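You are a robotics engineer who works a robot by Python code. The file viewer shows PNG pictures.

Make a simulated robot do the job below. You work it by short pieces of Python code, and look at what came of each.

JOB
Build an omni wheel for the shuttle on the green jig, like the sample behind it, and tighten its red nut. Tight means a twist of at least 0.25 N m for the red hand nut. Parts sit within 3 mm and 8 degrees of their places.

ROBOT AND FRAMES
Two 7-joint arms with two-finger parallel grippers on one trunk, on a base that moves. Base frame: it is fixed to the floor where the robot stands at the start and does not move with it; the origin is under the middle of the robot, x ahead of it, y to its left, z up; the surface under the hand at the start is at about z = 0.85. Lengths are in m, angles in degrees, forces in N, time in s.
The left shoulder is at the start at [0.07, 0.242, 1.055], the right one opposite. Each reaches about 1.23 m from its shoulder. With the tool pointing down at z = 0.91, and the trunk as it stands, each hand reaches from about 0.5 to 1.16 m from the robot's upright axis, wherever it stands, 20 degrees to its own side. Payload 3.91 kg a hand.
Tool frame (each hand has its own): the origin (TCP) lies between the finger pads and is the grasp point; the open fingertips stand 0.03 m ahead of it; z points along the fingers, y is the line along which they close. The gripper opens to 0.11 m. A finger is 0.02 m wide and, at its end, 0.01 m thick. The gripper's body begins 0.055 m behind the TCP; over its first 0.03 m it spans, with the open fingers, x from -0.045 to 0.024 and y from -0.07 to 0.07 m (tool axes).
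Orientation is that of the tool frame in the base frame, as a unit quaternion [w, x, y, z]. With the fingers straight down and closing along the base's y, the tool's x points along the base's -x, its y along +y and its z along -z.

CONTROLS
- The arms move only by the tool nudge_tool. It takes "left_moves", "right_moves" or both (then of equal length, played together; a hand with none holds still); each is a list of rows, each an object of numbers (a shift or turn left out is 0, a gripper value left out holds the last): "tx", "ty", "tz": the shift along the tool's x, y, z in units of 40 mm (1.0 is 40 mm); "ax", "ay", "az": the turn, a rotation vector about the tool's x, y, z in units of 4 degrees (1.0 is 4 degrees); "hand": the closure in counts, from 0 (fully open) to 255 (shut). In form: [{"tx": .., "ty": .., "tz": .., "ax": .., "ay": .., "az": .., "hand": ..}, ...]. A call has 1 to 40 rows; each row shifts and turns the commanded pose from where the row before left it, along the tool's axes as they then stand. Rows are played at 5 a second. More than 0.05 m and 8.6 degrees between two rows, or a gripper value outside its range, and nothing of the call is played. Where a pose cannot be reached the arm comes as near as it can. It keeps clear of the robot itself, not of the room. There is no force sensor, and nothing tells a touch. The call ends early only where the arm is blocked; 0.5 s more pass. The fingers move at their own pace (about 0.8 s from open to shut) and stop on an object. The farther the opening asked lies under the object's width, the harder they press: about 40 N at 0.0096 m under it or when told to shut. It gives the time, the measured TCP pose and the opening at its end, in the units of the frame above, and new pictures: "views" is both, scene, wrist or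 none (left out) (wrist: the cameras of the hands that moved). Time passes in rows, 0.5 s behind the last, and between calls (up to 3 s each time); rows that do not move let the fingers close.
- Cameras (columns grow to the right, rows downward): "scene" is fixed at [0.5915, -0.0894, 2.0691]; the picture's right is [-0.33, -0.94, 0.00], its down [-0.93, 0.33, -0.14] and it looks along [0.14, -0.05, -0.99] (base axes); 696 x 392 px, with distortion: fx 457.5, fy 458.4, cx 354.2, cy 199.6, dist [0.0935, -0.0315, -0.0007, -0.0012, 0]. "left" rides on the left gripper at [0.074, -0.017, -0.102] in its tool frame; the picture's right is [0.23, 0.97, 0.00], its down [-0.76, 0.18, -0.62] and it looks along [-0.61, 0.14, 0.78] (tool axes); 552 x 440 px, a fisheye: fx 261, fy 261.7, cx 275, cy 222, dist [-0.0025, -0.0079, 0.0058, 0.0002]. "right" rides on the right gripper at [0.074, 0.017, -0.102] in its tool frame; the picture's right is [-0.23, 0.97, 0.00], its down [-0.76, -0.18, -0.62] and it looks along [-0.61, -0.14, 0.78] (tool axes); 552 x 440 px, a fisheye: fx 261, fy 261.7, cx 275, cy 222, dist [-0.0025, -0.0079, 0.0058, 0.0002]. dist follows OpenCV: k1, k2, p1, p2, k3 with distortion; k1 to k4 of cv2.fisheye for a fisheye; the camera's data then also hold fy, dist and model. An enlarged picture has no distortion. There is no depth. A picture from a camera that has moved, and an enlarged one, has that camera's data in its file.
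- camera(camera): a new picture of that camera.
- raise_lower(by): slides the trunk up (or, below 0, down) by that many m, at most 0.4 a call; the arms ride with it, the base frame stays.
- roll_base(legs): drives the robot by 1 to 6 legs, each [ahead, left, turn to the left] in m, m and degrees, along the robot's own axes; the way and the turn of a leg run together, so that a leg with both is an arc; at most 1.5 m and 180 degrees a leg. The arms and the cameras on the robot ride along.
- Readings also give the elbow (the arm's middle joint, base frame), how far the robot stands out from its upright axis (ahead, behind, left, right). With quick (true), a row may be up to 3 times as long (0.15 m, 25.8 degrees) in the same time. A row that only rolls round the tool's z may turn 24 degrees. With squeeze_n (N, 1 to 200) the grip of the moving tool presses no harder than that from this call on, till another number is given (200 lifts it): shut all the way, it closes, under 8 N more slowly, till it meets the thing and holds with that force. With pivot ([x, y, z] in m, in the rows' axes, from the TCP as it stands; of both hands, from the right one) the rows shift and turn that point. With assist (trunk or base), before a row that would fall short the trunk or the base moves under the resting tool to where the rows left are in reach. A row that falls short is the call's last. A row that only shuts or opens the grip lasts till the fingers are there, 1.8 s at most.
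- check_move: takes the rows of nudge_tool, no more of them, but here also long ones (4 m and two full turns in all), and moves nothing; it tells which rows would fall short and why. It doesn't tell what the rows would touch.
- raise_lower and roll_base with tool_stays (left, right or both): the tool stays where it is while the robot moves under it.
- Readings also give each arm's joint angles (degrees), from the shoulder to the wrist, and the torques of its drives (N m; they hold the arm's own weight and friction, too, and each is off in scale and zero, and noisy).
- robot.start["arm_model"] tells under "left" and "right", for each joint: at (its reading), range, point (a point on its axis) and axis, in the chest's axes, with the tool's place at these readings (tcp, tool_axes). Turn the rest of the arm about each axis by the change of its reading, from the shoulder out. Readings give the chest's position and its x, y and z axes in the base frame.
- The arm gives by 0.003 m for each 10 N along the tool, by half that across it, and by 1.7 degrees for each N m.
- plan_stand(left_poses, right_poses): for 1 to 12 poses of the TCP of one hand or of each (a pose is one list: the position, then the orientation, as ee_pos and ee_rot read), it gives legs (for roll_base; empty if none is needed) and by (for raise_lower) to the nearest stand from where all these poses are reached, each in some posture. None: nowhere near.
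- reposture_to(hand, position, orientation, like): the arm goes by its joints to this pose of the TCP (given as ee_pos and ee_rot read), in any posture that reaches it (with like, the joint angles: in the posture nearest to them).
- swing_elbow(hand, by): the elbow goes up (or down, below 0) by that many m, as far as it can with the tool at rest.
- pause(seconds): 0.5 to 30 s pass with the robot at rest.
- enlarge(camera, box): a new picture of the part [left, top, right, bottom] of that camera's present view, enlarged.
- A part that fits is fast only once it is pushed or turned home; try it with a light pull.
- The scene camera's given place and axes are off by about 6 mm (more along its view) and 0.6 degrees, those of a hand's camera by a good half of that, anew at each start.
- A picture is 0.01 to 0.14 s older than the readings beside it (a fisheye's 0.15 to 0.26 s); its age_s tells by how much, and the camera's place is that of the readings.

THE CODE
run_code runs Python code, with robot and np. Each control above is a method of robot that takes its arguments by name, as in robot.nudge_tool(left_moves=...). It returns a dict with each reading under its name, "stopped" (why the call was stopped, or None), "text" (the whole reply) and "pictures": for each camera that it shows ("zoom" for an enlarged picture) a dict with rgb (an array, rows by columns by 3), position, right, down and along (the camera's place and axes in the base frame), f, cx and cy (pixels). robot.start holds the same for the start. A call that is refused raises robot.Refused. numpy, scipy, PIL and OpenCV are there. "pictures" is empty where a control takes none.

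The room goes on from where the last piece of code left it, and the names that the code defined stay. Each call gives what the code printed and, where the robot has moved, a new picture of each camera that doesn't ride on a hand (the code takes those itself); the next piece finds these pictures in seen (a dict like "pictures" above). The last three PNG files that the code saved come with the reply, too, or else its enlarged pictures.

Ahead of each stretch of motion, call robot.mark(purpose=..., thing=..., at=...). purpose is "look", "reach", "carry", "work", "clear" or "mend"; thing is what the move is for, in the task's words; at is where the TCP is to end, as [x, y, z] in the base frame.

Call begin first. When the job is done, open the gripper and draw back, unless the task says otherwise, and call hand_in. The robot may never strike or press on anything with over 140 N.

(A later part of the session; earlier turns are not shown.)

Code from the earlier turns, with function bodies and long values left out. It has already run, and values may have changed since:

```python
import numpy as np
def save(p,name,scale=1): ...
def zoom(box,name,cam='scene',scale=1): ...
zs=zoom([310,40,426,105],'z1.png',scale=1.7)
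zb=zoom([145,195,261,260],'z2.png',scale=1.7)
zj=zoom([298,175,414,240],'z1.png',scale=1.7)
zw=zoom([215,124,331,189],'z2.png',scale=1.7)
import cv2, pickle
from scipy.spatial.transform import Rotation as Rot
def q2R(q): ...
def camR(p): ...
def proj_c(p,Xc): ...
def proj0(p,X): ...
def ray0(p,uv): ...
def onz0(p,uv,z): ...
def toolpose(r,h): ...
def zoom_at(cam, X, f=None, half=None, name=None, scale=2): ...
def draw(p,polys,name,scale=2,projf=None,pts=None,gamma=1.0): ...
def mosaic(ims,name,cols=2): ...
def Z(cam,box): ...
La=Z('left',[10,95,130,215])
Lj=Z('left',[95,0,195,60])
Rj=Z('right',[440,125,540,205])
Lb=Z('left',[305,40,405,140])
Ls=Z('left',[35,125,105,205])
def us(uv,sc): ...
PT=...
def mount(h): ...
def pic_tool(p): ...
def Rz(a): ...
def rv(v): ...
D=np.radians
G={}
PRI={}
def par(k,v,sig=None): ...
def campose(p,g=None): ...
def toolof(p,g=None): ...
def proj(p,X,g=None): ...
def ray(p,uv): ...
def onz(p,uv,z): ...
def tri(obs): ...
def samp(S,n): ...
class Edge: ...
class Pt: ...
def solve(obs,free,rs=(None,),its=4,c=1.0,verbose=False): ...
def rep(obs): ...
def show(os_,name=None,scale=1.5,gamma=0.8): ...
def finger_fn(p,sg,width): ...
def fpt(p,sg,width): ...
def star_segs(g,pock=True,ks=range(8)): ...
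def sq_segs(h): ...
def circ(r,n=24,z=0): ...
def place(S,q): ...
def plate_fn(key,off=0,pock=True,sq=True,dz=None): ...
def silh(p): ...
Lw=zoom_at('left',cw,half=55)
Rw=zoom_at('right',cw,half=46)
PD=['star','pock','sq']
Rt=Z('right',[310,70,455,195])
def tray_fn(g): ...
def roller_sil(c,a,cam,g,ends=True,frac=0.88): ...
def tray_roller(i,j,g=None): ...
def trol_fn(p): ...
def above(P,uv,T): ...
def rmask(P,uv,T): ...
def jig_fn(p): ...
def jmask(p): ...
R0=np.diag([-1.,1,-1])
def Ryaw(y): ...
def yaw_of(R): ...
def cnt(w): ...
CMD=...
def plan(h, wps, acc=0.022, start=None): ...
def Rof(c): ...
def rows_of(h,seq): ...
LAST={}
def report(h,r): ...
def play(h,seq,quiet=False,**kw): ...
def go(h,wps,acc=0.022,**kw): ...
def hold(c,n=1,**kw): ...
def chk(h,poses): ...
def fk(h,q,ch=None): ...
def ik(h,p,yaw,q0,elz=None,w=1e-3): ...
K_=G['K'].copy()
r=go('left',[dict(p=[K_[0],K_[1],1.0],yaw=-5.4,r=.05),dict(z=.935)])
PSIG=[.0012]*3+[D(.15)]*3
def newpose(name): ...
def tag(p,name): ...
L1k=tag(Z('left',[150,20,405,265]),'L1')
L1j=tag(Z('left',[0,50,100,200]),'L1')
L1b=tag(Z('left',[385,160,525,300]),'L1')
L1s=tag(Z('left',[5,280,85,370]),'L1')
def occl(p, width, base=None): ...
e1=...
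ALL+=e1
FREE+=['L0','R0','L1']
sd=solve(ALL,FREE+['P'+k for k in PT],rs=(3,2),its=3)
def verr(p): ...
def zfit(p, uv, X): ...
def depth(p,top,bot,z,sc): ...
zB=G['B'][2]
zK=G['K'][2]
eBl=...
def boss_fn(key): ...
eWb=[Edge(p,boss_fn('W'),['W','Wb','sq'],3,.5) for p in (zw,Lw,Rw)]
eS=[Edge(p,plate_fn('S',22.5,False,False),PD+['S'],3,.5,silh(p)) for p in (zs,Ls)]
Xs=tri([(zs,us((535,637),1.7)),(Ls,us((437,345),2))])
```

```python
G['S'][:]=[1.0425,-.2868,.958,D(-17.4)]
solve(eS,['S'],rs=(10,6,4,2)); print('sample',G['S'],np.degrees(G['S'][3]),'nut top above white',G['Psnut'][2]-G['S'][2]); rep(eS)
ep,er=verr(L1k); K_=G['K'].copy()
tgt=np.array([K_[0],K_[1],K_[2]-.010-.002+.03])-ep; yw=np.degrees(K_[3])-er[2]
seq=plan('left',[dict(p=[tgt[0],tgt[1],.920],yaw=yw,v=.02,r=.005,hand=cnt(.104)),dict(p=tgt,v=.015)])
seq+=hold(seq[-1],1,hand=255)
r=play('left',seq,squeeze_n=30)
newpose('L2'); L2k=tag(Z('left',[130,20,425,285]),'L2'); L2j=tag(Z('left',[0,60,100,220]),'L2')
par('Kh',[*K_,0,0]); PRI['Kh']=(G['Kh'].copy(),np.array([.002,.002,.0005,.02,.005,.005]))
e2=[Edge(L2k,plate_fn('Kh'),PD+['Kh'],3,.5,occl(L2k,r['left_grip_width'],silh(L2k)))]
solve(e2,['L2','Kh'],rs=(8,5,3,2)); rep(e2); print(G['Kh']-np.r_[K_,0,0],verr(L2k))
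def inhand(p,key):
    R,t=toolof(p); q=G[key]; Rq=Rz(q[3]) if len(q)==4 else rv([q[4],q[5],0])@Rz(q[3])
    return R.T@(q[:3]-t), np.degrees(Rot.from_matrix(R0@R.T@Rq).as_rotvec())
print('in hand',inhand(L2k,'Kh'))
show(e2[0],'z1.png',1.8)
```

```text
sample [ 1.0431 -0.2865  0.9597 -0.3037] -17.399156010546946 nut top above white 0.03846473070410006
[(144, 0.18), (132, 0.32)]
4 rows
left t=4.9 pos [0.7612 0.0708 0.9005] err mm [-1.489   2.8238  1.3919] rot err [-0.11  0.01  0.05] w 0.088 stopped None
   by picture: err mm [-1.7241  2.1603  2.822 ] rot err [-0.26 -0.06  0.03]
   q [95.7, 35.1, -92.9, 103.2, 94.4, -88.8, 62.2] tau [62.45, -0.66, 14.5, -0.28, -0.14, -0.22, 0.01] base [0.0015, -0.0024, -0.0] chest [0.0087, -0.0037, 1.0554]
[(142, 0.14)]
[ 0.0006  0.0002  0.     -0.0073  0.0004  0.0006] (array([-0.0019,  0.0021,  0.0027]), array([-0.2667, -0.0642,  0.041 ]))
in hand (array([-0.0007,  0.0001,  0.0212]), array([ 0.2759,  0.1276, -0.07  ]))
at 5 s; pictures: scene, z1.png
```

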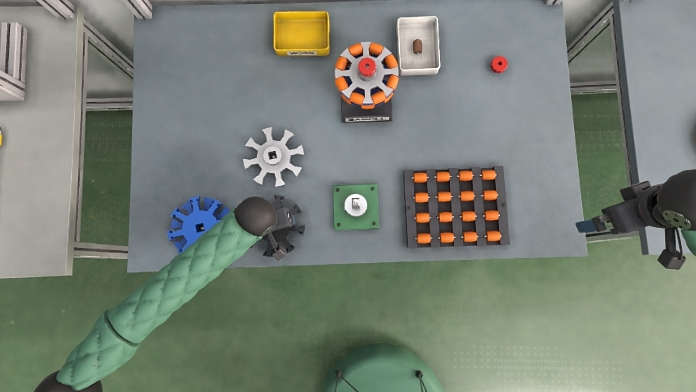

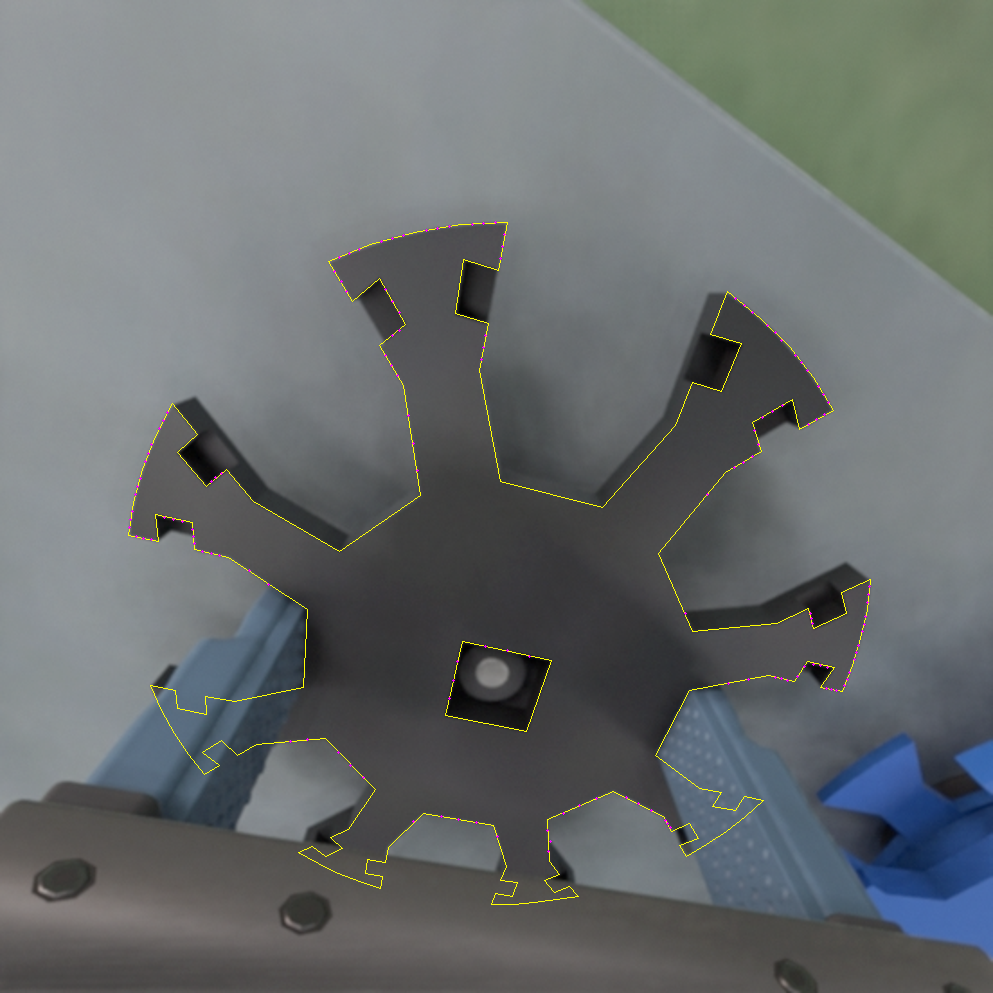

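```python
par('jb',[.0595,-.0365,.0470,.0042,-.0340])  # half size, top (from collar), bolt offset, bolt radius, bolt top
def base_fn(g):
    h,z,b,rb,zb_=g['jb']; C=np.array([[h,-h,z],[h,h,z],[-h,h,z],[-h,-h,z],[h,-h,z]]); S=[]
    for i in range(4):
        for u in np.arange(.05,.95,.15): S.append([C[i]+(C[i+1]-C[i])*u,C[i]+(C[i+1]-C[i])*(u+.15)])
    S=[np.array(S)]+[circ(rb,6,zb_)+[a*b,c*b,0] for a in (1,-1) for c in (1,-1)]
    return place(np.concatenate(S),g['J'])
def post_occ(p):
    def m(P,uv,T):
        t=campose(p)[1]; v=t-P; v/=np.linalg.norm(v,axis=1)[:,None]; ok=np.ones(len(P),bool); J=G['J']
        for d in np.linspace(0,.2,100):
            Q=P+d*v-J[:3]; rr=np.hypot(Q[:,0],Q[:,1]); ok&=~(((rr<.032)&(Q[:,2]<.001))|((rr<.016)&(Q[:,2]<.077)))
        return ok
    return m
def AND(*ms): return lambda P,uv,T: np.all([m(P,uv,T) for m in ms],0)
G['J'][3]=D(-17.4)
eJb=[Edge(p,base_fn,['J','jb'],3,.4,AND(silh(p),post_occ(p))) for p in (zj,Lj,Rj,L1j,La,Rt)]
solve(eJb,['jb'],rs=(5,3,2)); print(G['jb']); rep(eJb)
ALL+=eJb+eS+eWb; FREE+=['jb','S','Wb']
sd=solve(ALL,FREE+['P'+k for k in PT],rs=(2,),its=3)
for k in ('J','jg','jb','K','T'): print(k,G[k]*1000,sd[k]*1000)
print(np.degrees(G['J'][3]))
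solve(e2,['L2','Kh'],rs=(2,)); ih=inhand(L2k,'Kh'); ep,er=verr(L2k); print(ih,ep,er)
J=G['J'].copy()
robot.mark(purpose='carry',thing='black bottom plate onto the jig',at=[float(J[0]),float(J[1]),0.926])
c=CMD['left']; tg_=np.array([J[0],J[1],1.013])-Ryaw(-17.4)@np.r_[ih[0][:2],0]-np.r_[ep[:2],.001]
r=go('left',[dict(z=1.03,r=.06),dict(p=[tg_[0],tg_[1],1.025],yaw=-17.4-er[2]-ih[1][2],r=.012),dict(p=tg_,v=.012)])
save(r['pictures']['left'],'z1.png',2)
```

```text
[ 0.059  -0.0369  0.0471  0.005  -0.0333]
[(90, 0.46), (65, 0.33), (58, 0.38), (31, 0.32), (83, 0.22), (23, 0.46)]
J [ 739.2912 -149.4652  894.5216 -304.0852] [0.9122 0.7353 1.4771 2.6257]
jg [ 9.9109 51.5923 29.0147 74.9926  4.0884] [0.1539 0.8275 0.2044 0.7383 0.239 ]
jb [ 59.0094 -37.1407  47.0988   5.0439 -33.4115] [0.1992 0.7127 0.1561 0.2025 0.6956]
K [760.7755  69.565  880.4535 -94.2339] [0.9534 0.8315 1.4245 1.7276]
T [ 650.5739 -399.7319  868.1275 -304.0728] [0.9948 0.8925 1.4732 1.6764]
-17.422795825465016
(array([-0.0007,  0.0001,  0.0212]), array([ 0.2612,  0.1261, -0.0766])) [-0.0019  0.0021  0.0027] [-0.2636 -0.0642  0.0411]
10 rows
left t=7.3 pos [ 0.7393 -0.1499  1.0116] err mm [-1.2306  1.4925 -0.4   ] rot err [ 0.15  0.21 -0.13] w 0.088 stopped None
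   by picture: err mm [-1.4317  1.5621 -0.7953] rot err [0.23 0.06 0.03]
   q [101.6, 13.7, -88.3, 91.3, 101.1, -94.1, 60.9] tau [70.04, 0.5, 16.26, -1.78, 0.27, 0.1, -0.08] base [0.0015, -0.0024, -0.0] chest [0.008, -0.0043, 1.0545]
at 7 s; pictures: scene, z1.png
```

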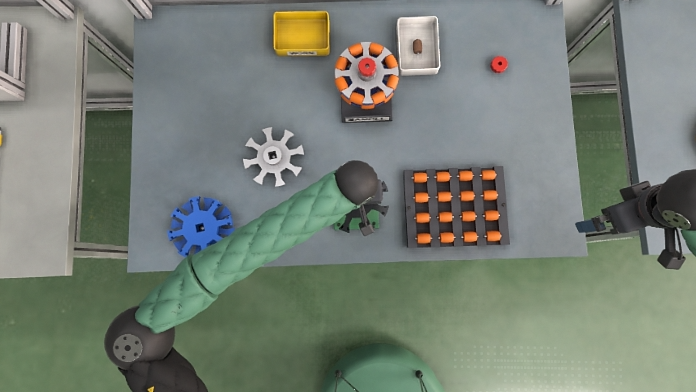

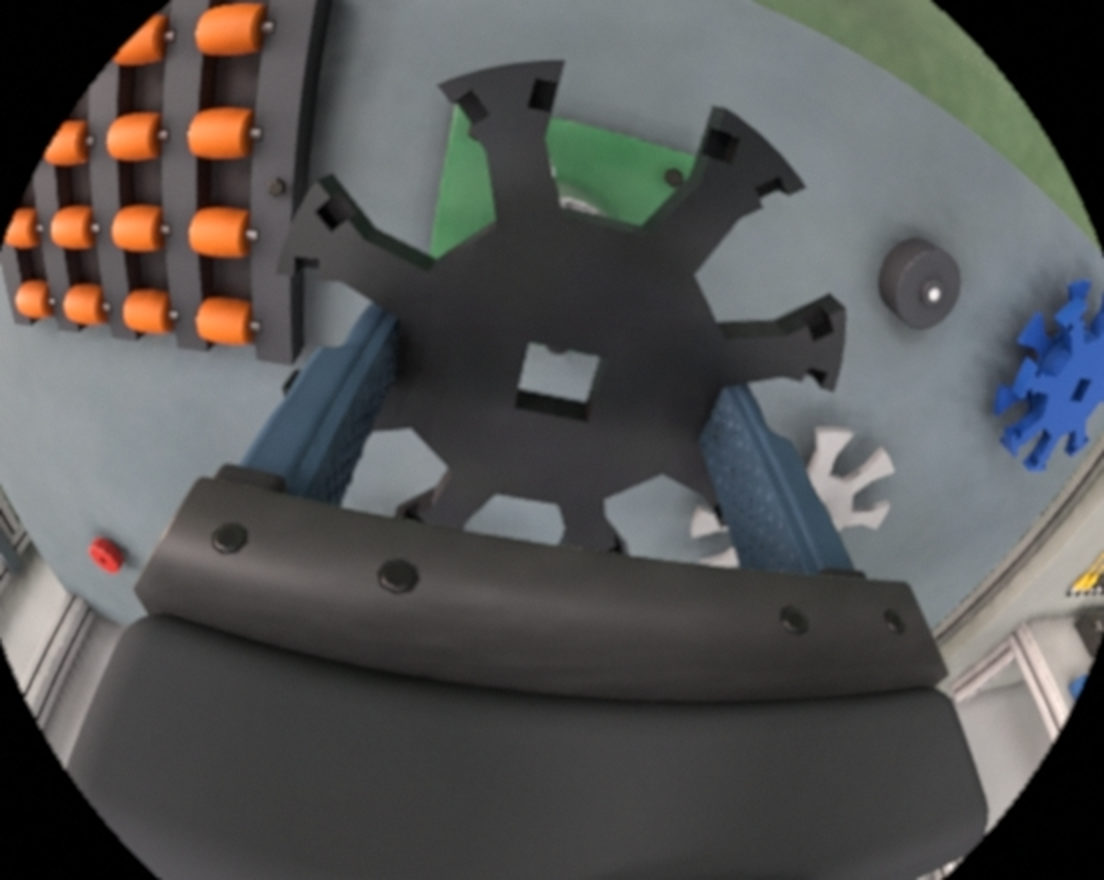

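```python
newpose('L3')
L3k=tag(Z('left',[130,20,425,285]),'L3'); L3j=tag(Z('left',[205,40,360,140]),'L3'); L3t=tag(Z('left',[60,45,170,185]),'L3'); L3b=tag(Z('left',[485,130,550,240]),'L3'); L3h=tag(Z('left',[235,140,327,232]),'L3')
def held_fn(p,key,off=0,pock=True,sq=True):
    # plate whose pose is given in the tool frame (flipped so that z is up)
    def fn(g):
        R,t=toolof(p,g); return plate_fn(key,off,pock,sq)(g)@(R@R0).T+t
    return fn
par('Hk',[.0007,.0001,-.0212,0,0,0])
eH=[Edge(p,held_fn(p,'Hk'),PD+['Hk'],3,.5,occl(p,.088,silh(p))) for p in (L3k,L3j)]
solve(eH,['Hk'],rs=(5,3,2)); print('in hand',G['Hk']*1000)
from matplotlib.path import Path as MPath
def star_poly():
    a,h1,b,h2,R=G['star']; e=np.sqrt(R*R-h2*h2); P=[]
    for k in range(8): P+=list(np.array([[e,-h2,0],[b,-h2,0],[a,-h1,0],[a,h1,0],[b,h2,0],[e,h2,0],[R*np.cos(np.pi/8),R*np.sin(np.pi/8),0]])@Rz(k*np.pi/4).T)
    return np.array(P)
def not_behind(p,polyfn,grow=4):
    def m(P,uv,T):
        H,W=p['rgb'].shape[:2]; M=np.zeros((H,W),np.uint8)
        for Q in polyfn(): cv2.fillPoly(M,[np.clip(proj(p,Q),-5000,5000).round().astype(np.int32)],1)
        M=cv2.dilate(M,np.ones((2*grow+1,2*grow+1),np.uint8)); u=np.clip(uv.round().astype(int),0,[W-1,H-1]); return M[u[:,1],u[:,0]]==0
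    return m
def held_polys(p,key,layers):
    def f():
        R,t=toolof(p); return [place(star_poly()@Rz(D(off)).T+[0,0,dz],G[key])@(R@R0).T+t for off,dz in layers]
    return f
nb=lambda p: not_behind(p,held_polys(p,'Hk',[(0,0),(0,-.01)]))
def stud_fn(g): return place(circ(.005,24,g['jg'][3]-.0009),g['J'])
e3=[Edge(L3j,base_fn,['J','jb'],4,.4,AND(silh(L3j),post_occ(L3j),nb(L3j))),
    Edge(L3t,tray_fn,['T','tg'],3,.5,AND(silh(L3t),nb(L3t),occl(L3t,.088))),Edge(L3t,trol_fn(L3t),['T','tg','rol','rz'],1,.35,AND(rmask,nb(L3t),occl(L3t,.088)),thr=6),
    Edge(L3b,plate_fn('B',22.5),PD+['B'],3,.4,silh(L3b)),Edge(L3k,plate_fn('W',22.5,False,False),PD+['W'],3,.4,AND(silh(L3k),nb(L3k),occl(L3k,.088)))]
solve(e3,['L3'],rs=(8,5,3,2)); rep(e3)
ALL+=e3; FREE+=['L3']
sd=solve(ALL,FREE+['P'+k for k in PT],rs=(2,),its=3); solve(eH,['Hk'],rs=(2,)); rep(e3)
for k in ('left','J','L3'): print(k,G[k]*1000,sd[k]*1000)
def held_world(p,key):
    R,t=toolof(p); q=G[key]; Rw=R@R0@rv([q[4],q[5],0])@Rz(q[3]); return t+R@R0@q[:3], Rw
c_,Rw=held_world(L3k,'Hk'); print('plate-jig mm',(c_-G['J'][:3])*1000,'rot',np.degrees(Rot.from_matrix(Rw@Rz(G['J'][3]).T).as_rotvec()),'true-cmd',verr(L3k))
mosaic([show([e3[0],eH[1]],None,1.5),show(e3[1:3],None,1.5),show([eH[0],e3[4]],None,1.5),draw(L3h,list(stud_fn(G)),None,1.5,proj)],'z1.png')
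```

```text
in hand [  0.7329   0.0586 -21.402   -1.3619   3.0649   4.2219]
Traceback (most recent call last):
  File "code23", line 12, in <module>
    from matplotlib.path import Path as MPath
ModuleNotFoundError: No module named 'matplotlib'
at 7 s; pictures: 072_zoom.png, 073_zoom.png, 074_zoom.png
```

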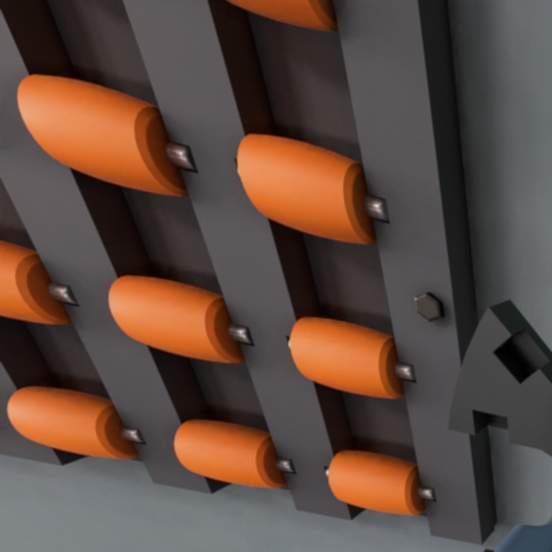

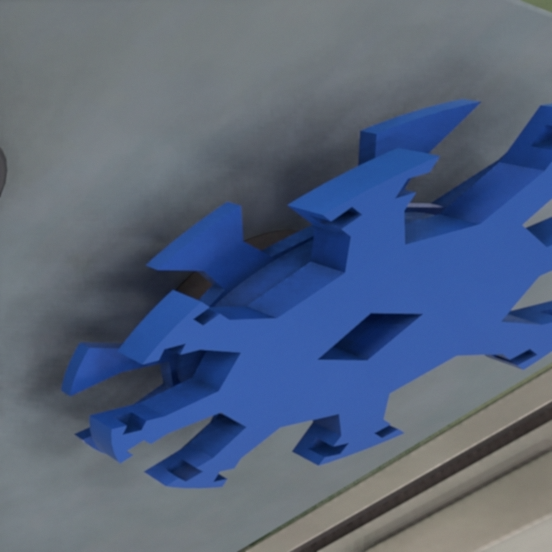

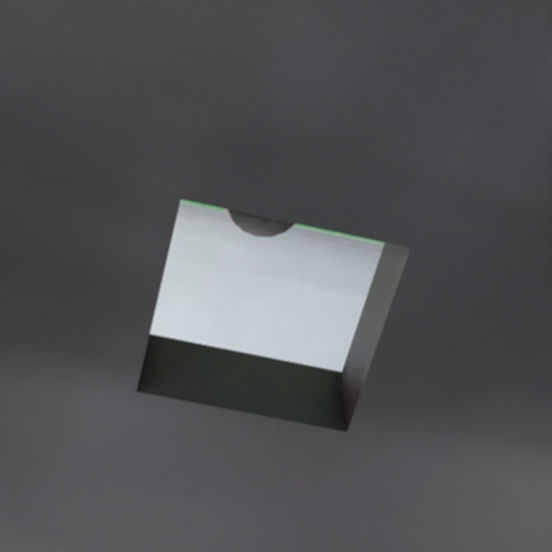

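```python
def star_poly():
    a,h1,b,h2,R=G['star']; e=np.sqrt(R*R-h2*h2); P=[]
    for k in range(8): P+=list(np.array([[e,-h2,0],[b,-h2,0],[a,-h1,0],[a,h1,0],[b,h2,0],[e,h2,0],[R*np.cos(np.pi/8),R*np.sin(np.pi/8),0]])@Rz(k*np.pi/4).T)
    return np.array(P)
def not_behind(p,polyfn,grow=4):
    def m(P,uv,T):
        H,W=p['rgb'].shape[:2]; M=np.zeros((H,W),np.uint8)
        for Q in polyfn(): cv2.fillPoly(M,[np.clip(proj(p,Q),-5000,5000).round().astype(np.int32)],1)
        M=cv2.dilate(M,np.ones((2*grow+1,2*grow+1),np.uint8)); u=np.clip(uv.round().astype(int),0,[W-1,H-1]); return M[u[:,1],u[:,0]]==0
    return m
def held_polys(p,key,layers):
    q=G[key].copy()
    def f():
        R,t=toolof(p); return [place(star_poly()@Rz(D(off)).T+[0,0,dz],q)@(R@R0).T+t for off,dz in layers]
    return f
nb=lambda p: not_behind(p,held_polys(p,'Hk',[(0,0),(0,-.01)]))
def stud_fn(g): return place(circ(.005,24,g['jg'][3]-.0009),g['J'])
e3=[Edge(L3j,base_fn,['J','jb'],4,.4,AND(silh(L3j),post_occ(L3j),nb(L3j))),
    Edge(L3t,tray_fn,['T','tg'],3,.5,AND(silh(L3t),nb(L3t),occl(L3t,.088))),Edge(L3t,trol_fn(L3t),['T','tg','rol','rz'],1,.35,AND(rmask,nb(L3t),occl(L3t,.088)),thr=6),
    Edge(L3b,plate_fn('B',22.5),PD+['B'],3,.4,silh(L3b)),Edge(L3k,plate_fn('W',22.5,False,False),PD+['W'],3,.4,AND(silh(L3k),nb(L3k),occl(L3k,.088)))]
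solve(e3,['L3'],rs=(8,5,3,2)); rep(e3)
ALL+=e3; FREE+=['L3']
sd=solve(ALL,FREE+['P'+k for k in PT],rs=(2,),its=3); solve(eH,['Hk'],rs=(2,)); rep(e3)
for k in ('left','J','L3'): print(k,G[k]*1000,sd[k]*1000)
def held_world(p,key):
    R,t=toolof(p); q=G[key]; Rw=R@R0@rv([q[4],q[5],0])@Rz(q[3]); return t+R@R0@q[:3], Rw
c_,Rw=held_world(L3k,'Hk'); print('plate-jig mm',(c_-G['J'][:3])*1000,'rot',np.degrees(Rot.from_matrix(Rw@Rz(G['J'][3]).T).as_rotvec()),'true-cmd',verr(L3k))
mosaic([show([e3[0],eH[1]],None,1.3),show(e3[1:3],None,1.3),show([eH[0],e3[4]],None,1.3),draw(L3h,list(stud_fn(G)),None,1.3,proj)],'z1.png')
```

```text
[(10, 0.54), (66, 0.19), (129, 0.33), (150, 0.21), (51, 0.19)]
[(9, 0.46), (66, 0.17), (130, 0.36), (151, 0.2), (50, 0.12)]
left [-2.739  -0.6573  5.9586 -2.7289 -0.1537  1.6751] [0.3084 0.3573 0.9977 1.6294 1.7216 1.4879]
J [ 739.6504 -149.4952  893.4301 -304.0187] [0.8298 0.635  1.3994 2.537 ]
L3 [-0.7013  0.1267  2.2748  0.5244 -0.8654  0.1759] [0.6438 0.6458 0.6565 1.4854 1.7594 1.3755]
plate-jig mm [-0.4884 -0.281  98.5686] rot [0.5199 0.1604 0.0278] true-cmd (array([-0.0021,  0.0017,  0.0015]), array([0.2641, 0.0059, 0.0402]))
at 7 s; pictures: z1.png
```

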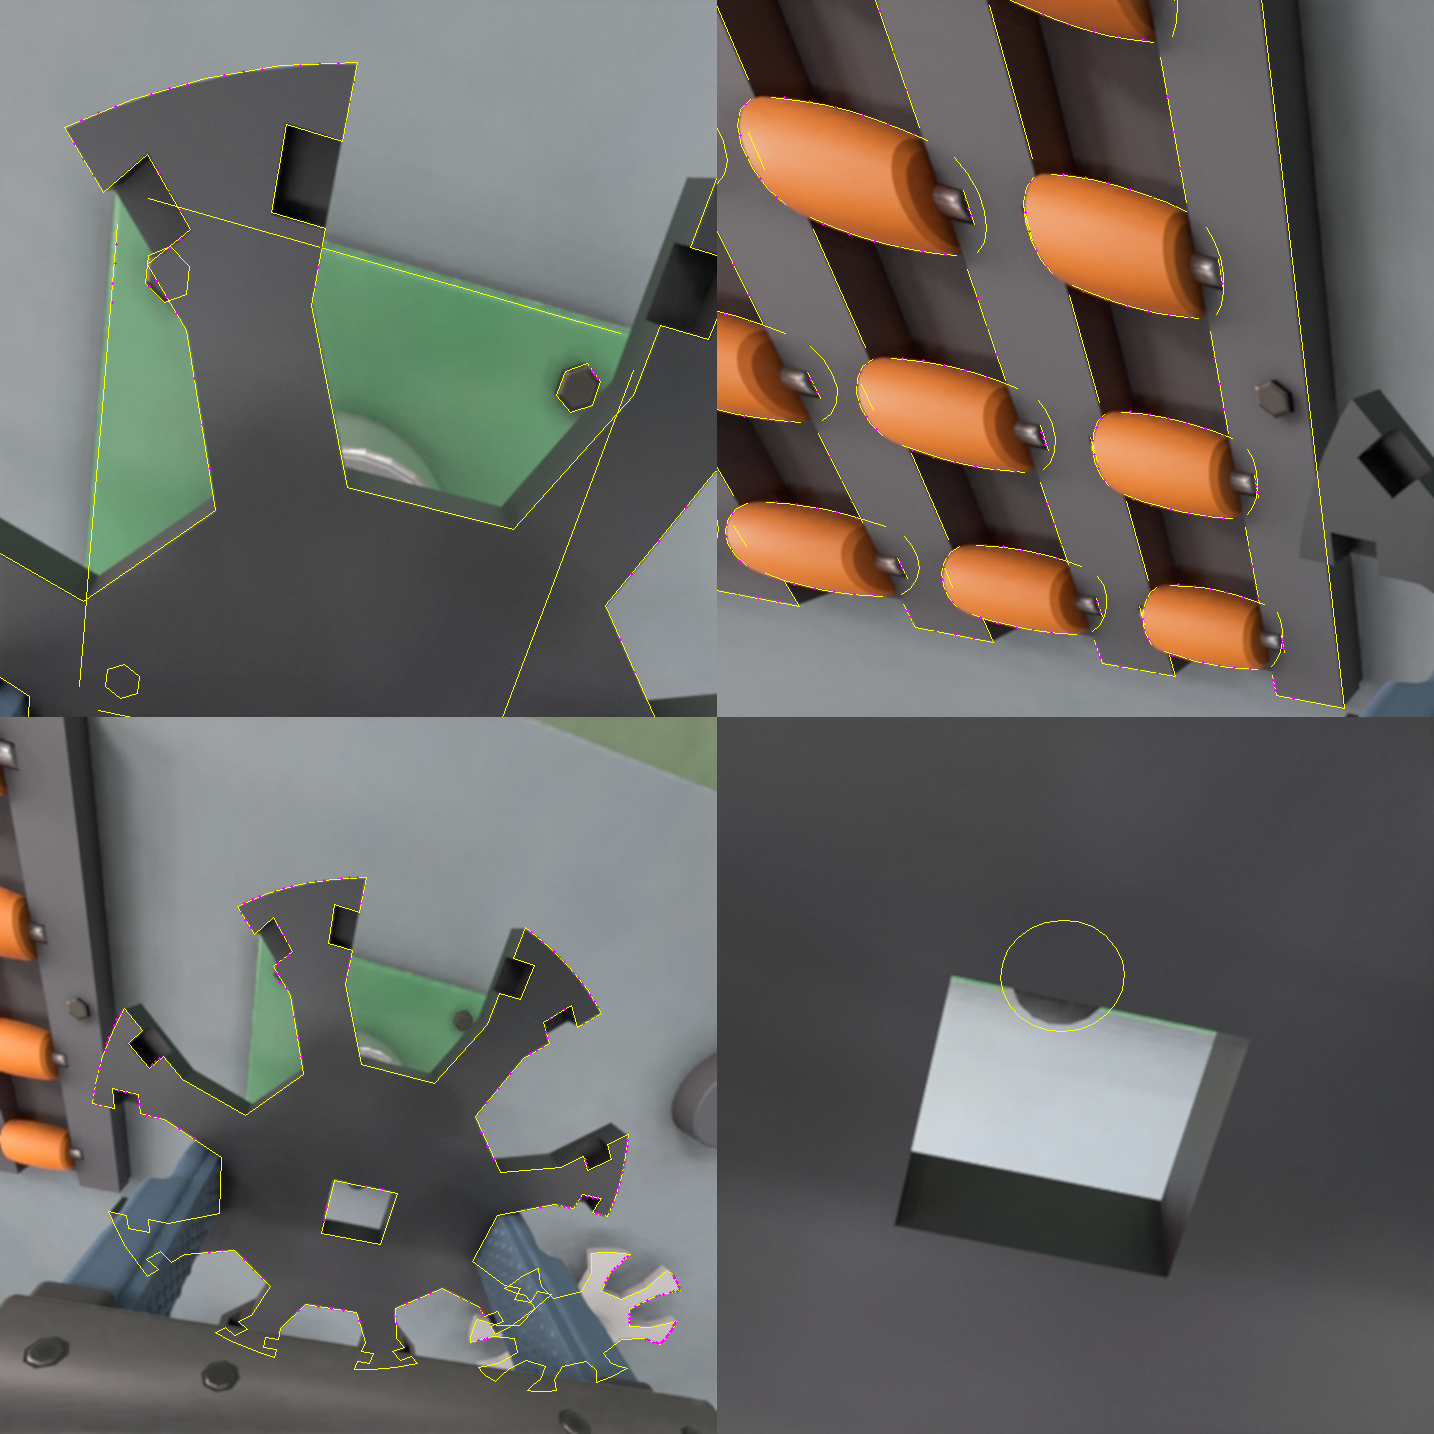

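```python
d=c_-G['J'][:3]; c=CMD['left']; p0=c['p']-np.r_[d[:2],0]; zs_=c['p'][2]-(d[2]-.010)
r=go('left',[dict(p=[p0[0],p0[1],zs_+.062],v=.02),dict(z=zs_+.044,v=.006),dict(z=zs_+.008,v=.02),dict(z=zs_-.0005,v=.006)])
newpose('L4'); L4k=tag(Z('left',[130,20,425,285]),'L4'); L4t=tag(Z('left',[5,60,120,240]),'L4')
G['Hk2']=G['Hk'].copy()
eH=[Edge(L4k,held_fn(L4k,'Hk2'),PD+['Hk2'],3,.5,occl(L4k,.088,silh(L4k)))]
solve(eH,['Hk2'],rs=(5,3,2)); print('in hand',G['Hk2']*1000)
nb=lambda p: not_behind(p,held_polys(p,'Hk2',[(0,0),(0,-.01)]))
e4=[Edge(L4k,base_fn,['J','jb'],4,.4,AND(silh(L4k),post_occ(L4k),nb(L4k),occl(L4k,.088))),Edge(L4t,tray_fn,['T','tg'],3,.5,AND(silh(L4t),nb(L4t),occl(L4t,.088))),Edge(L4t,trol_fn(L4t),['T','tg','rol','rz'],1,.35,AND(rmask,nb(L4t),occl(L4t,.088)),thr=6),
    Edge(L4k,jig_fn(L4k),['J','jg'],3,.4,AND(jmask(L4k),occl(L4k,.088),lambda P,uv,T:P[:,2]>G['J'][2]+.012))]
solve(e4,['L4'],rs=(6,4,2)); rep(e4)
c_,Rw=held_world(L4k,'Hk2'); print('plate-jig mm',(c_-G['J'][:3])*1000,'rot',np.degrees(Rot.from_matrix(Rw@Rz(G['J'][3]).T).as_rotvec()),'true-cmd',verr(L4k))
show([eH[0],e4[0],e4[3]],'z1.png',1.8)
```

```text
9 rows
left t=9.5 pos [ 0.7398 -0.1508  0.926 ] err mm [-1.219   0.3115  3.0686] rot err [-0.11  0.02  0.  ] w 0.088 stopped None
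   by picture: err mm [-2.367   2.1587  1.8956] rot err [-0.12 -0.09  0.03]
   q [97.5, 14.2, -92.0, 93.2, 97.0, -89.1, 61.5] tau [64.47, 0.08, 13.68, -0.24, -0.07, -0.06, -0.13] base [0.0015, -0.0024, -0.0] chest [0.0077, -0.0043, 1.0531]
in hand [  0.739    0.0391 -21.4214  -0.8905   4.2945   3.128 ]
[(35, 0.32), (73, 0.18), (118, 0.52), (18, 0.66)]
plate-jig mm [-0.2784 -0.0569  9.5205] rot [0.3459 0.0712 0.0848] true-cmd (array([-0.0024,  0.0017,  0.0014]), array([ 0.0576, -0.0266,  0.0811]))
at 10 s; pictures: scene, z1.png
```

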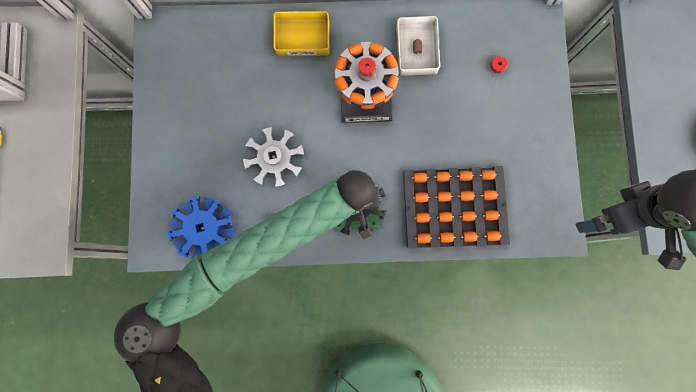

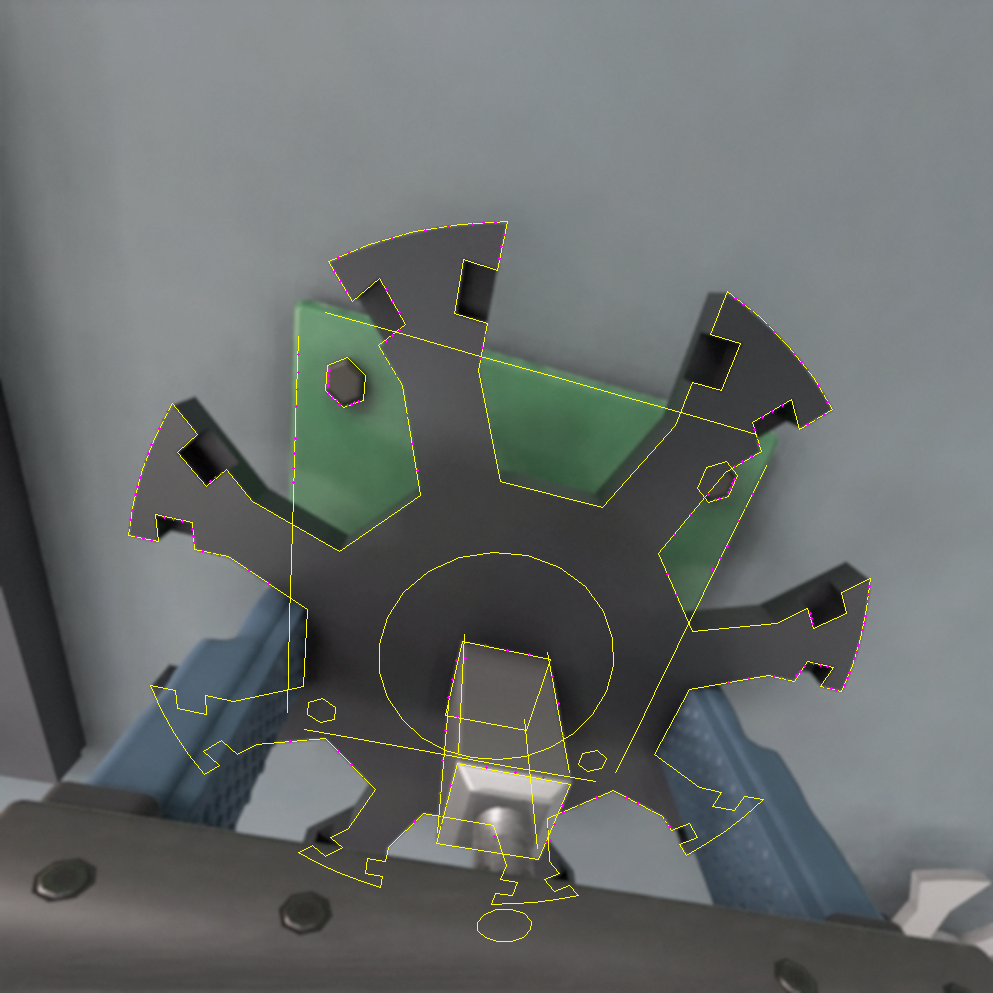

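```python
ALL+=e4; FREE+=['L4']
EL=np.array([-.0021,.0018,.0014]); B_=G['B'].copy()
robot.mark(purpose='clear',thing='black bottom plate',at=[float(B_[0]),float(B_[1]),0.955])
c=CMD['left']
seq=hold(c,1,hand=cnt(.104))
seq+=plan('left',[dict(z=1.05,r=.04),dict(p=[B_[0]-EL[0],B_[1]-EL[1],1.02],yaw=-27.9,r=.05),dict(z=.952)],start=seq[-1])
r=play('left',seq)
zc=Z('scene',[298,172,414,237])
par('K1',[*G['J'][:2],G['J'][2]+.010,G['J'][3],0,0]); PRI['K1']=(G['K1'].copy(),np.array([.002,.002,.0006,.05,.003,.003]))
eK1=[Edge(zc,plate_fn('K1',sq=False),PD+['K1'],3,.5,silh(zc))]
solve(eK1,['K1'],rs=(5,3,2)); rep(eK1); print((G['K1'][:4]-G['J'])*1000,G['K1'][4:])
show(eK1[0],'z1.png',1.7)
```

```text
16 rows
left t=13.8 pos [0.8162 0.2468 0.9531] err mm [-2.3302  1.9459  1.1   ] rot err [-0.22  0.06 -0.23] w 0.1036 stopped None
   by picture: err mm [-3.7378  1.1826  0.8694] rot err [-0.14 -0.1  -0.21]
   q [96.7, 46.7, -89.3, 97.2, 95.0, -94.6, 22.8] tau [61.02, -3.25, 15.01, 0.54, 0.15, -0.06, -0.08] base [0.0015, -0.0024, -0.0] chest [0.0083, -0.0016, 1.0572]
[(210, 0.11)]
[-0.0994  0.2348 10.0878 -0.3286] [-0.0001 -0.0005]
at 14 s; pictures: scene, z1.png
```

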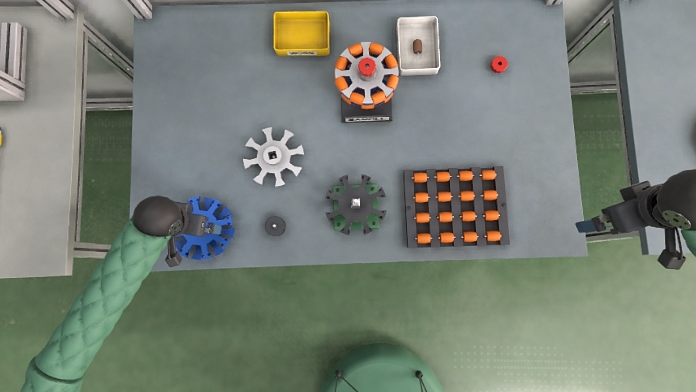

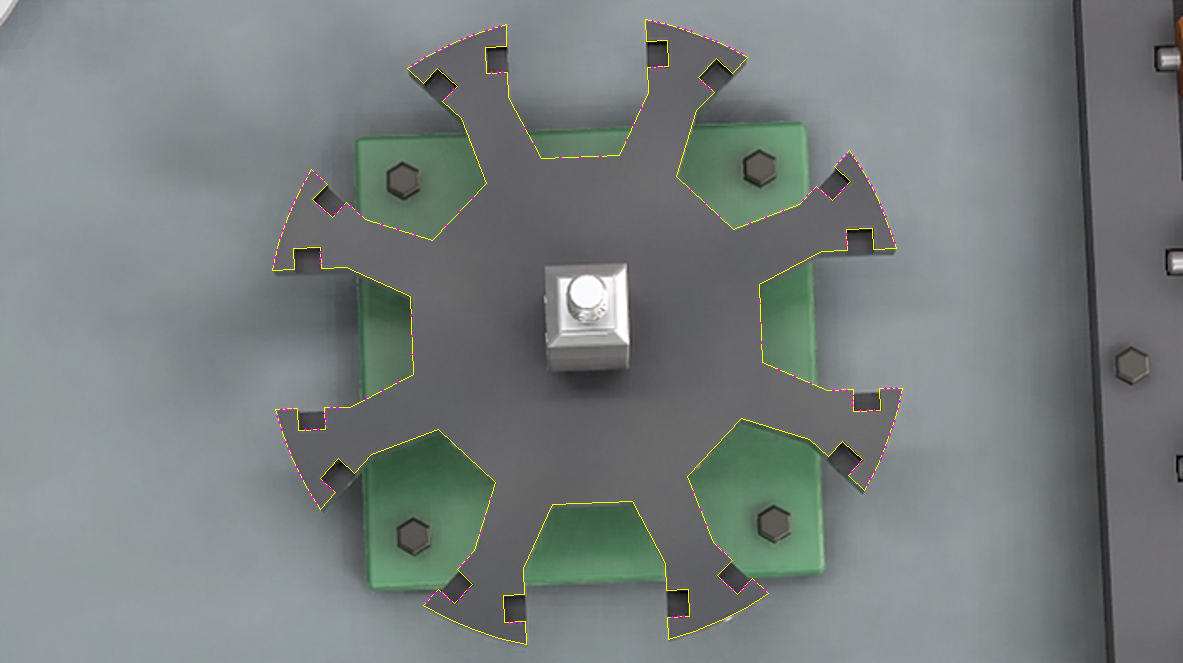

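```python
c0,a0=tray_roller(0,3); YT=np.degrees(G['T'][3])+90
pos=np.array([c0[0],c0[1],1.02]); q,e,el=ik('right',pos,YT,np.array([90,70,-80,120,95,-95,-30.]),1.14); print(c0,YT,q,e,el)
qq=Rot.from_matrix(Ryaw(YT)).as_quat(); quat=[float(qq[3]),*map(float,qq[:3])]
for ez in (1.10,1.14,1.2): print(ik('right',np.array([c0[0],c0[1],.888]),YT,np.array([90,70,-80,120,95,-95,-30.]),ez))
for i,j in ((0,0),(3,0),(3,3),(1,3)): print(i,j,ik('right',np.r_[tray_roller(i,j)[0][:2],.888],YT,np.array([90,70,-80,120,95,-95,-30.]),1.14))
```

```text
[ 0.5462 -0.4618  0.8652] 72.58216659262875 [ 145.1391   80.1927 -130.3429  125.0448  104.9355  -96.9684  -29.9653] 1.9549522479747542e-07 [ 0.1581 -0.7701  1.14  ]
(array([ 131.8941,   82.8999, -131.5435,  127.8557,   93.8211,  -87.1994,  -29.5194]), np.float64(1.928731659528858e-07), array([ 0.1565, -0.7753,  1.1   ]))
(array([ 145.7006,   80.5146, -147.    ,  127.8378,   95.1851,  -83.9449,  -29.7592]), np.float64(0.00017456445699525744), array([ 0.157 , -0.7721,  1.1278]))
(array([ 145.5906,   80.2042, -147.    ,  127.7537,   95.3182,  -83.9175,  -29.6818]), np.float64(0.0009957597669821331), array([ 0.1588, -0.7715,  1.13  ]))
0 0 (array([ 110.6141,   63.0165, -111.1262,  126.8386,   95.8519,  -82.4393,  -10.8616]), np.float64(2.163824739131587e-08), array([ 0.3331, -0.7083,  1.14  ]))
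3 0 (array([ 107.0991,   56.2886, -109.876 ,  104.9968,   97.7191,  -82.3013,  -26.0365]), np.float64(1.7248942836985627e-08), array([ 0.3881, -0.6725,  1.14  ]))
3 3 (array([ 119.3829,   70.5916, -123.364 ,  105.892 ,   97.622 ,  -82.3089,  -40.5829]), np.float64(3.645751213341837e-08), array([ 0.2619, -0.7418,  1.14  ]))
1 3 (array([ 135.6355,   77.0149, -138.2544,  120.8634,   96.2671,  -82.4094,  -33.2504]), np.float64(1.1680022161793515e-07), array([ 0.1914, -0.7635,  1.14  ]))
at 14 s; pictures: none, as the robot has not moved
```

```python
c0,a0=tray_roller(0,0); pos=np.array([c0[0],c0[1],1.03])
q,e,el=ik('right',pos,YT,np.array([100,60,-90,120,95,-95,-10.]),1.14); print(q,el)
robot.mark(purpose='reach',thing='roller 1 in the tray',at=[float(c0[0]),float(c0[1]),0.889])
r=robot.reposture_to(hand='right',position=[float(v) for v in pos],orientation=quat,like=[float(v) for v in q])
CMD['right']=dict(p=pos.copy(),yaw=YT,tilt=np.zeros(2),hand=0); report('right',r); print(r['text'])
```

```text
[107.7618  62.95   -90.5895 123.6784 105.2673 -98.1032 -10.8094] [ 0.3356 -0.7068  1.14  ]
right t=21.4 pos [ 0.6009 -0.2908  1.0301] err mm [ 0.6542 -1.3269  0.1   ] rot err [ 0.02  0.16 -0.15] w 0.1098 stopped None
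   q [105.5, 63.3, -86.5, 124.7, 105.4, -99.9, -9.5] tau [31.25, -8.46, 12.83, -2.11, 0.34, -0.47, -0.31] base [0.0015, -0.0024, -0.0] chest [0.0105, -0.0009, 1.0518]
t: 21.4
left_ee_pos: [0.8152, 0.2467, 0.9524]
left_ee_rot: [0.0, 0.243, 0.97, -0.002]
left_grip_width: 0.1036
left_joint angles: [97.7, 46.6, -90.1, 97.3, 95.6, -94.4, 22.9]
left_joint torques: [60.7, -3.0, 14.22, 0.55, 0.17, -0.07, 0.0]
left_elbow: [0.4631, 0.6082, 1.1071]
right_ee_pos: [0.6009, -0.2908, 1.0301]
right_ee_rot: [-0.001, -0.591, 0.807, 0.001]
right_grip_width: 0.1098
right_joint angles: [105.5, 63.3, -86.5, 124.7, 105.4, -99.9, -9.5]
right_joint torques: [31.25, -8.46, 12.83, -2.11, 0.34, -0.47, -0.31]
right_elbow: [0.3315, -0.7098, 1.1276]
trunk travel left (down, up): [-0.5, 0.44]
robot x, y, heading: [0.0015, -0.0024, -0.0]
stands out: [0.875, 0.27, 0.693, 0.792]
chest position: [0.0105, -0.0009, 1.0518]
chest axes: [[1.0, 0.0, -0.0091], [0.0, 1.0, 0.0006], [0.0091, -0.0006, 1.0]]
at 21 s; pictures: scene
```

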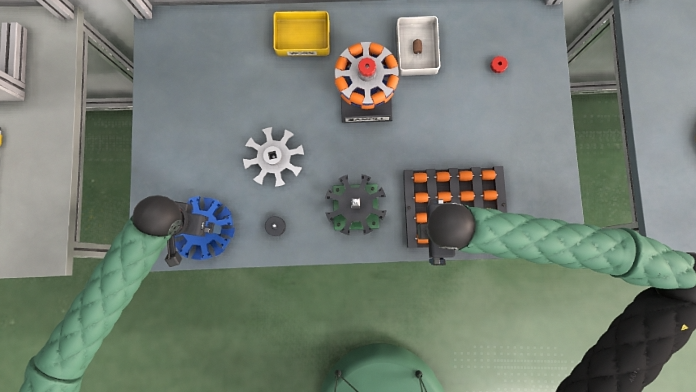

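```python
raw=robot.camera(camera='right')['pictures']['right']; raw['cam']='right'; save(raw,'z2.png',1.5)
def zbox(cam,X,raw,pad=8,minhalf=46):
    uv=proj(raw,np.atleast_2d(X)); lo=uv.min(0)-pad; hi=uv.max(0)+pad; c=(lo+hi)/2; h=np.maximum((hi-lo)/2,minhalf)
    H,W=raw['rgb'].shape[:2]
    return Z(cam,[int(max(0,c[0]-h[0])),int(max(0,c[1]-h[1])),int(min(W,c[0]+h[0])),int(min(H,c[1]+h[1]))])
newpose('R1')
R1t=tag(zbox('right',[tray_roller(i,j)[0] for i in (0,2) for j in (0,2)],raw,25),'R1')
R1k=tag(zbox('right',place(star_poly(),G['K1']),raw),'R1')
def tray_obs(p,w,present):
    present=list(present)
    def fn(g):
        cam=campose(p,g)[1]; return np.concatenate([roller_sil(*tray_roller(i,j,g),cam,g) for i,j in present])
    def rolpolys():
        cam=campose(p)[1]; out=[]
        for i,j in present:
            S=roller_sil(*tray_roller(i,j),cam,G).reshape(-1,3); uv=proj(p,S).astype(np.float32); out.append(S[cv2.convexHull(uv,returnPoints=False).ravel()])
        return out
    return [Edge(p,tray_fn,['T','tg'],4,.5,AND(silh(p),occl(p,w),not_behind(p,rolpolys,3))),Edge(p,fn,['T','tg','rol','rz'],1,.35,AND(rmask,occl(p,w)),thr=6)]
PRES=[(i,j) for j in range(4) for i in range(4)]
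e5=tray_obs(R1t,.11,PRES)+[Edge(R1k,plate_fn('K1',sq=False),PD+['K1'],3,.5,AND(silh(R1k),occl(R1k,.11),post_occ(R1k)))]
solve(e5,['R1'],rs=(8,5,3,2)); rep(e5)
ALL+=e5+eK1; FREE+=['R1','K1']
sd=solve(ALL,FREE+['P'+k for k in PT],rs=(2,),its=3); rep(e5)
for k in ('left','right','J','K1','T','rz','rol','star','pock','R0','R1'): print(k,G[k]*1000,sd[k]*1000)
print(verr(R1t))
mosaic([show(e5[:2],None,1.5),show(e5[2],None,1.5)],'z1.png')
```

```text
[(140, 0.43), (241, 0.42), (84, 0.32)]
[(140, 0.28), (241, 0.35), (84, 0.2)]
left [-2.847  -0.6749  6.2083 -2.2897  0.4848  2.1613] [0.2835 0.317  0.7149 1.5033 1.563  1.4032]
right [ 0.8757 -1.8327 -0.6652 -0.7444 -1.2869 -5.196 ] [0.3714 0.3967 0.7679 2.0073 2.0012 1.6167]
J [ 739.4615 -149.2833  893.2792 -304.3594] [0.5998 0.5099 0.8719 2.3723]
K1 [ 739.3147 -149.0242  903.6836 -304.9324   -0.4269    0.9737] [0.5846 0.5096 0.5343 1.8887 2.6353 2.2834]
T [ 650.61   -399.6448  866.788  -304.367 ] [0.6779 0.6225 0.7084 1.4943]
rz [-1.5365] [0.2338]
rol [13.1941 11.3257 16.8359] [0.0708 0.1527 0.1287]
star [44.1779  9.9911 60.2153 17.8155 81.2043] [0.1009 0.1548 0.3305 0.0549 0.1412]
pock [70.1707  3.3947 23.2326] [0.126  0.0564 0.0804]
R0 [ 0.0252  1.2272  0.1954  0.6809 -0.2538 -0.7686] [0.8486 0.8619 0.788  1.8946 1.9758 1.6013]
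R1 [ 1.217  -0.6904 -0.4811 -0.2014 -0.8335 -0.8194] [0.6092 0.694  0.5923 2.0454 2.0236 1.64  ]
(array([-0.0002, -0.0011, -0.0007]), array([ 0.143 , -0.0725, -0.1497]))
at 21 s; pictures: z2.png, z1.png
```

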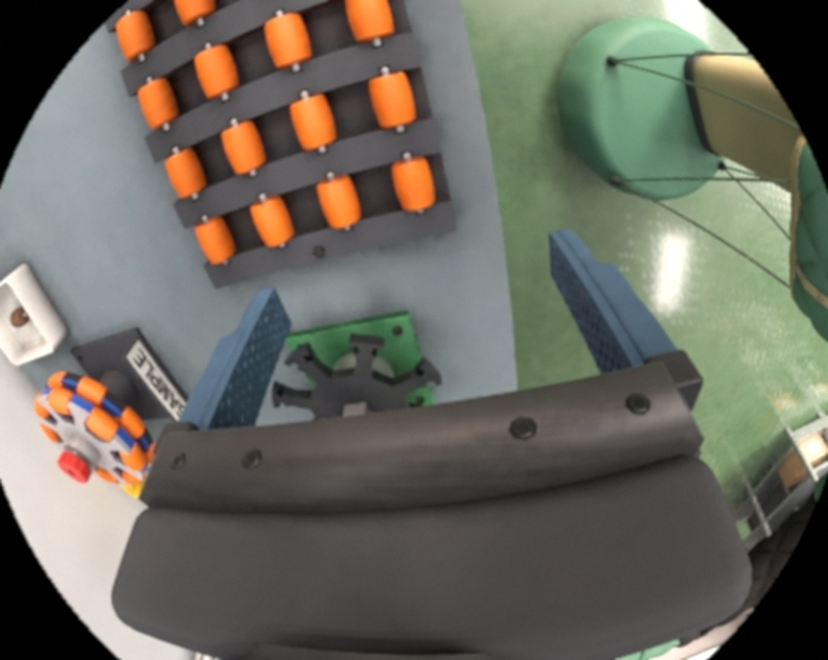

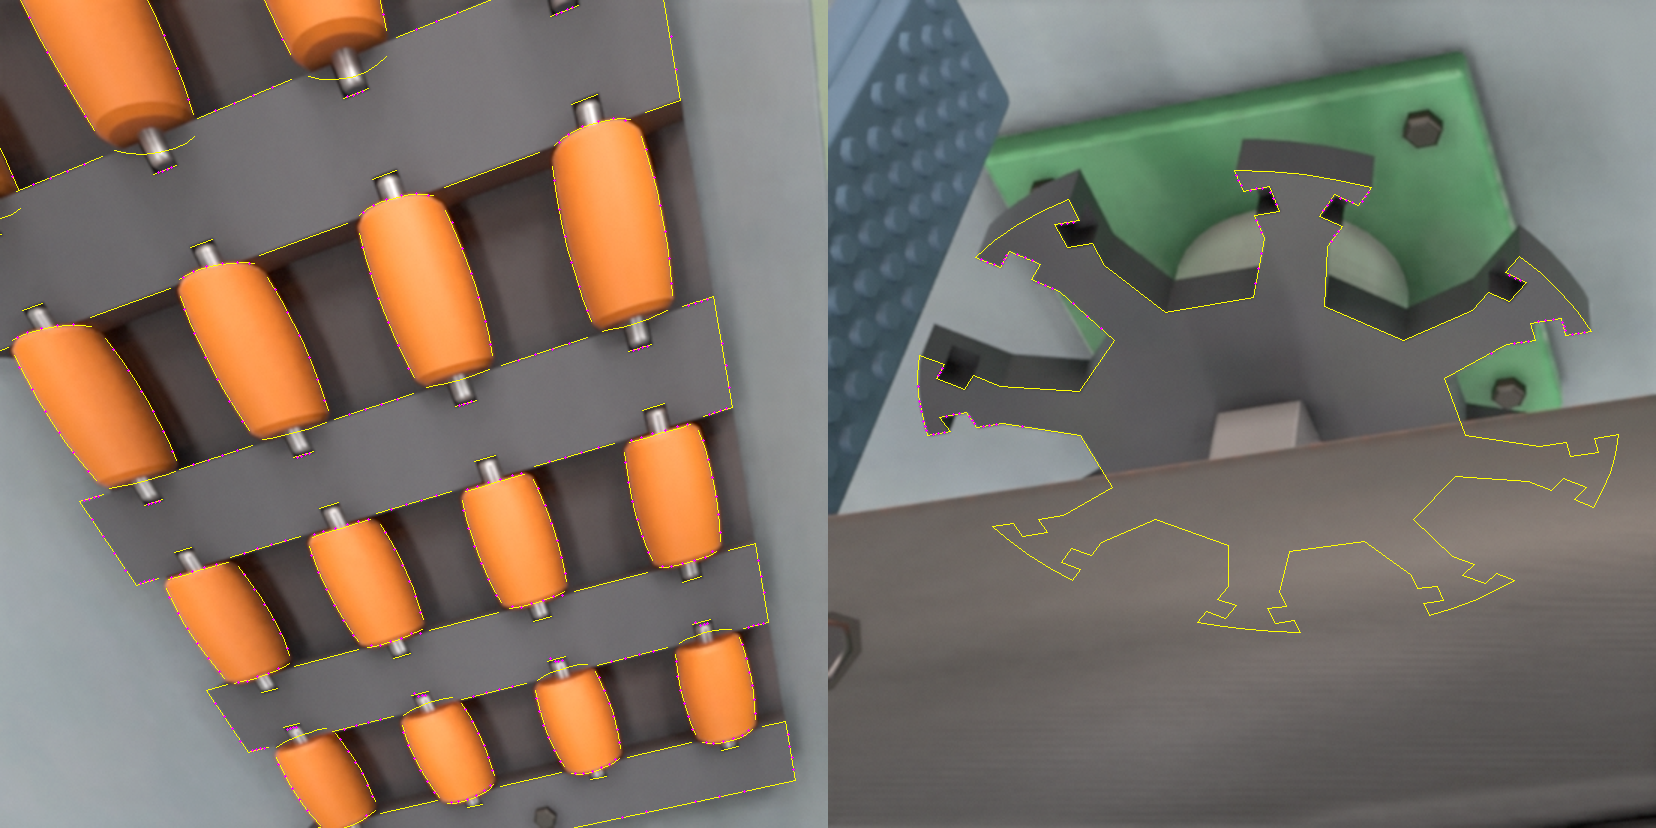

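```python
ER,err_=verr(R1t); c0,a0=tray_roller(0,0)
tgt=c0+[0,0,.024]-ER
seq=plan('right',[dict(p=[tgt[0],tgt[1],tgt[2]+.03],yaw=YT-err_[2],hand=cnt(.040),v=.03),dict(p=tgt,v=.014)])
seq+=hold(seq[-1],1,hand=255)
r=play('right',seq,squeeze_n=15); raw=LAST['right']; w=r['right_grip_width']
newpose('R2')
R2t=tag(Z('right',[130,20,420,265]),'R2'); R2h=tag(zbox('right',[c0+.026*a0,c0-.026*a0],raw,10),'R2')
PRES.remove((0,0))
e6=tray_obs(R2t,w,PRES); solve(e6,['R2'],rs=(8,5,3,2)); rep(e6); print(verr(R2t))
mosaic([show(e6,None,1.5),draw(R2h,list(roller_sil(c0,a0,campose(R2h)[1],G)),None,1.5,proj)],'z1.png')
```

```text
8 rows
right t=25.2 pos [ 0.6002 -0.2879  0.9085] err mm [-0.0703  0.248  18.5606] rot err [-0.9  -3.8  -0.39] w 0.0713 stopped stopped in row 8 (right hand): the arm was blocked; the commanded pose is now the measured one
   by picture: err mm [-0.6127  0.1432 16.9963] rot err [-0.75 -3.91 -0.45]
   q [97.5, 65.3, -92.1, 129.5, 91.1, -90.7, -8.2] tau [29.1, -3.02, 10.72, -0.86, -0.1, -0.98, -0.13] base [0.0015, -0.0024, -0.0] chest [0.0088, 0.0004, 1.051]
t: 25.2
left_ee_pos: [0.817, 0.2469, 0.9539]
left_ee_rot: [0.0, 0.243, 0.97, -0.002]
left_grip_width: 0.1036
left_joint angles: [97.7, 46.6, -90.1, 97.2, 95.7, -94.4, 22.8]
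left_joint torques: [60.12, -3.03, 14.71, 1.35, 0.2, 0.06, -0.1]
left_elbow: [0.4631, 0.6082, 1.1071]
right_ee_pos: [0.6002, -0.2879, 0.9085]
right_ee_rot: [0.022, -0.59, 0.807, -0.026]
right_grip_width: 0.0713
right_joint angles: [97.5, 65.3, -92.1, 129.5, 91.1, -90.7, -8.2]
right_joint torques: [29.1, -3.02, 10.72, -0.86, -0.1, -0.98, -0.13]
right_elbow: [0.3255, -0.715, 1.0876]
right joints allow a turn about the tool's z of: [180.0, -160.0]
trunk travel left (down, up): [-0.498, 0.442]
robot x, y, heading: [0.0015, -0.0024, -0.0]
stands out: [0.876, 0.27, 0.693, 0.799]
chest position: [0.0088, 0.0004, 1.051]
chest axes: [[1.0, 0.0001, -0.0081], [-0.0001, 1.0, 0.0001], [0.0081, -0.0001, 1.0]]
stopped in row 8 (right hand): the arm was blocked; the commanded pose is now the measured one
[(60, 0.31), (92, 0.57)]
(array([-0.0022, -0.0007,  0.0174]), array([-0.8004, -3.9069, -0.5094]))
at 25 s; pictures: scene, z1.png
```

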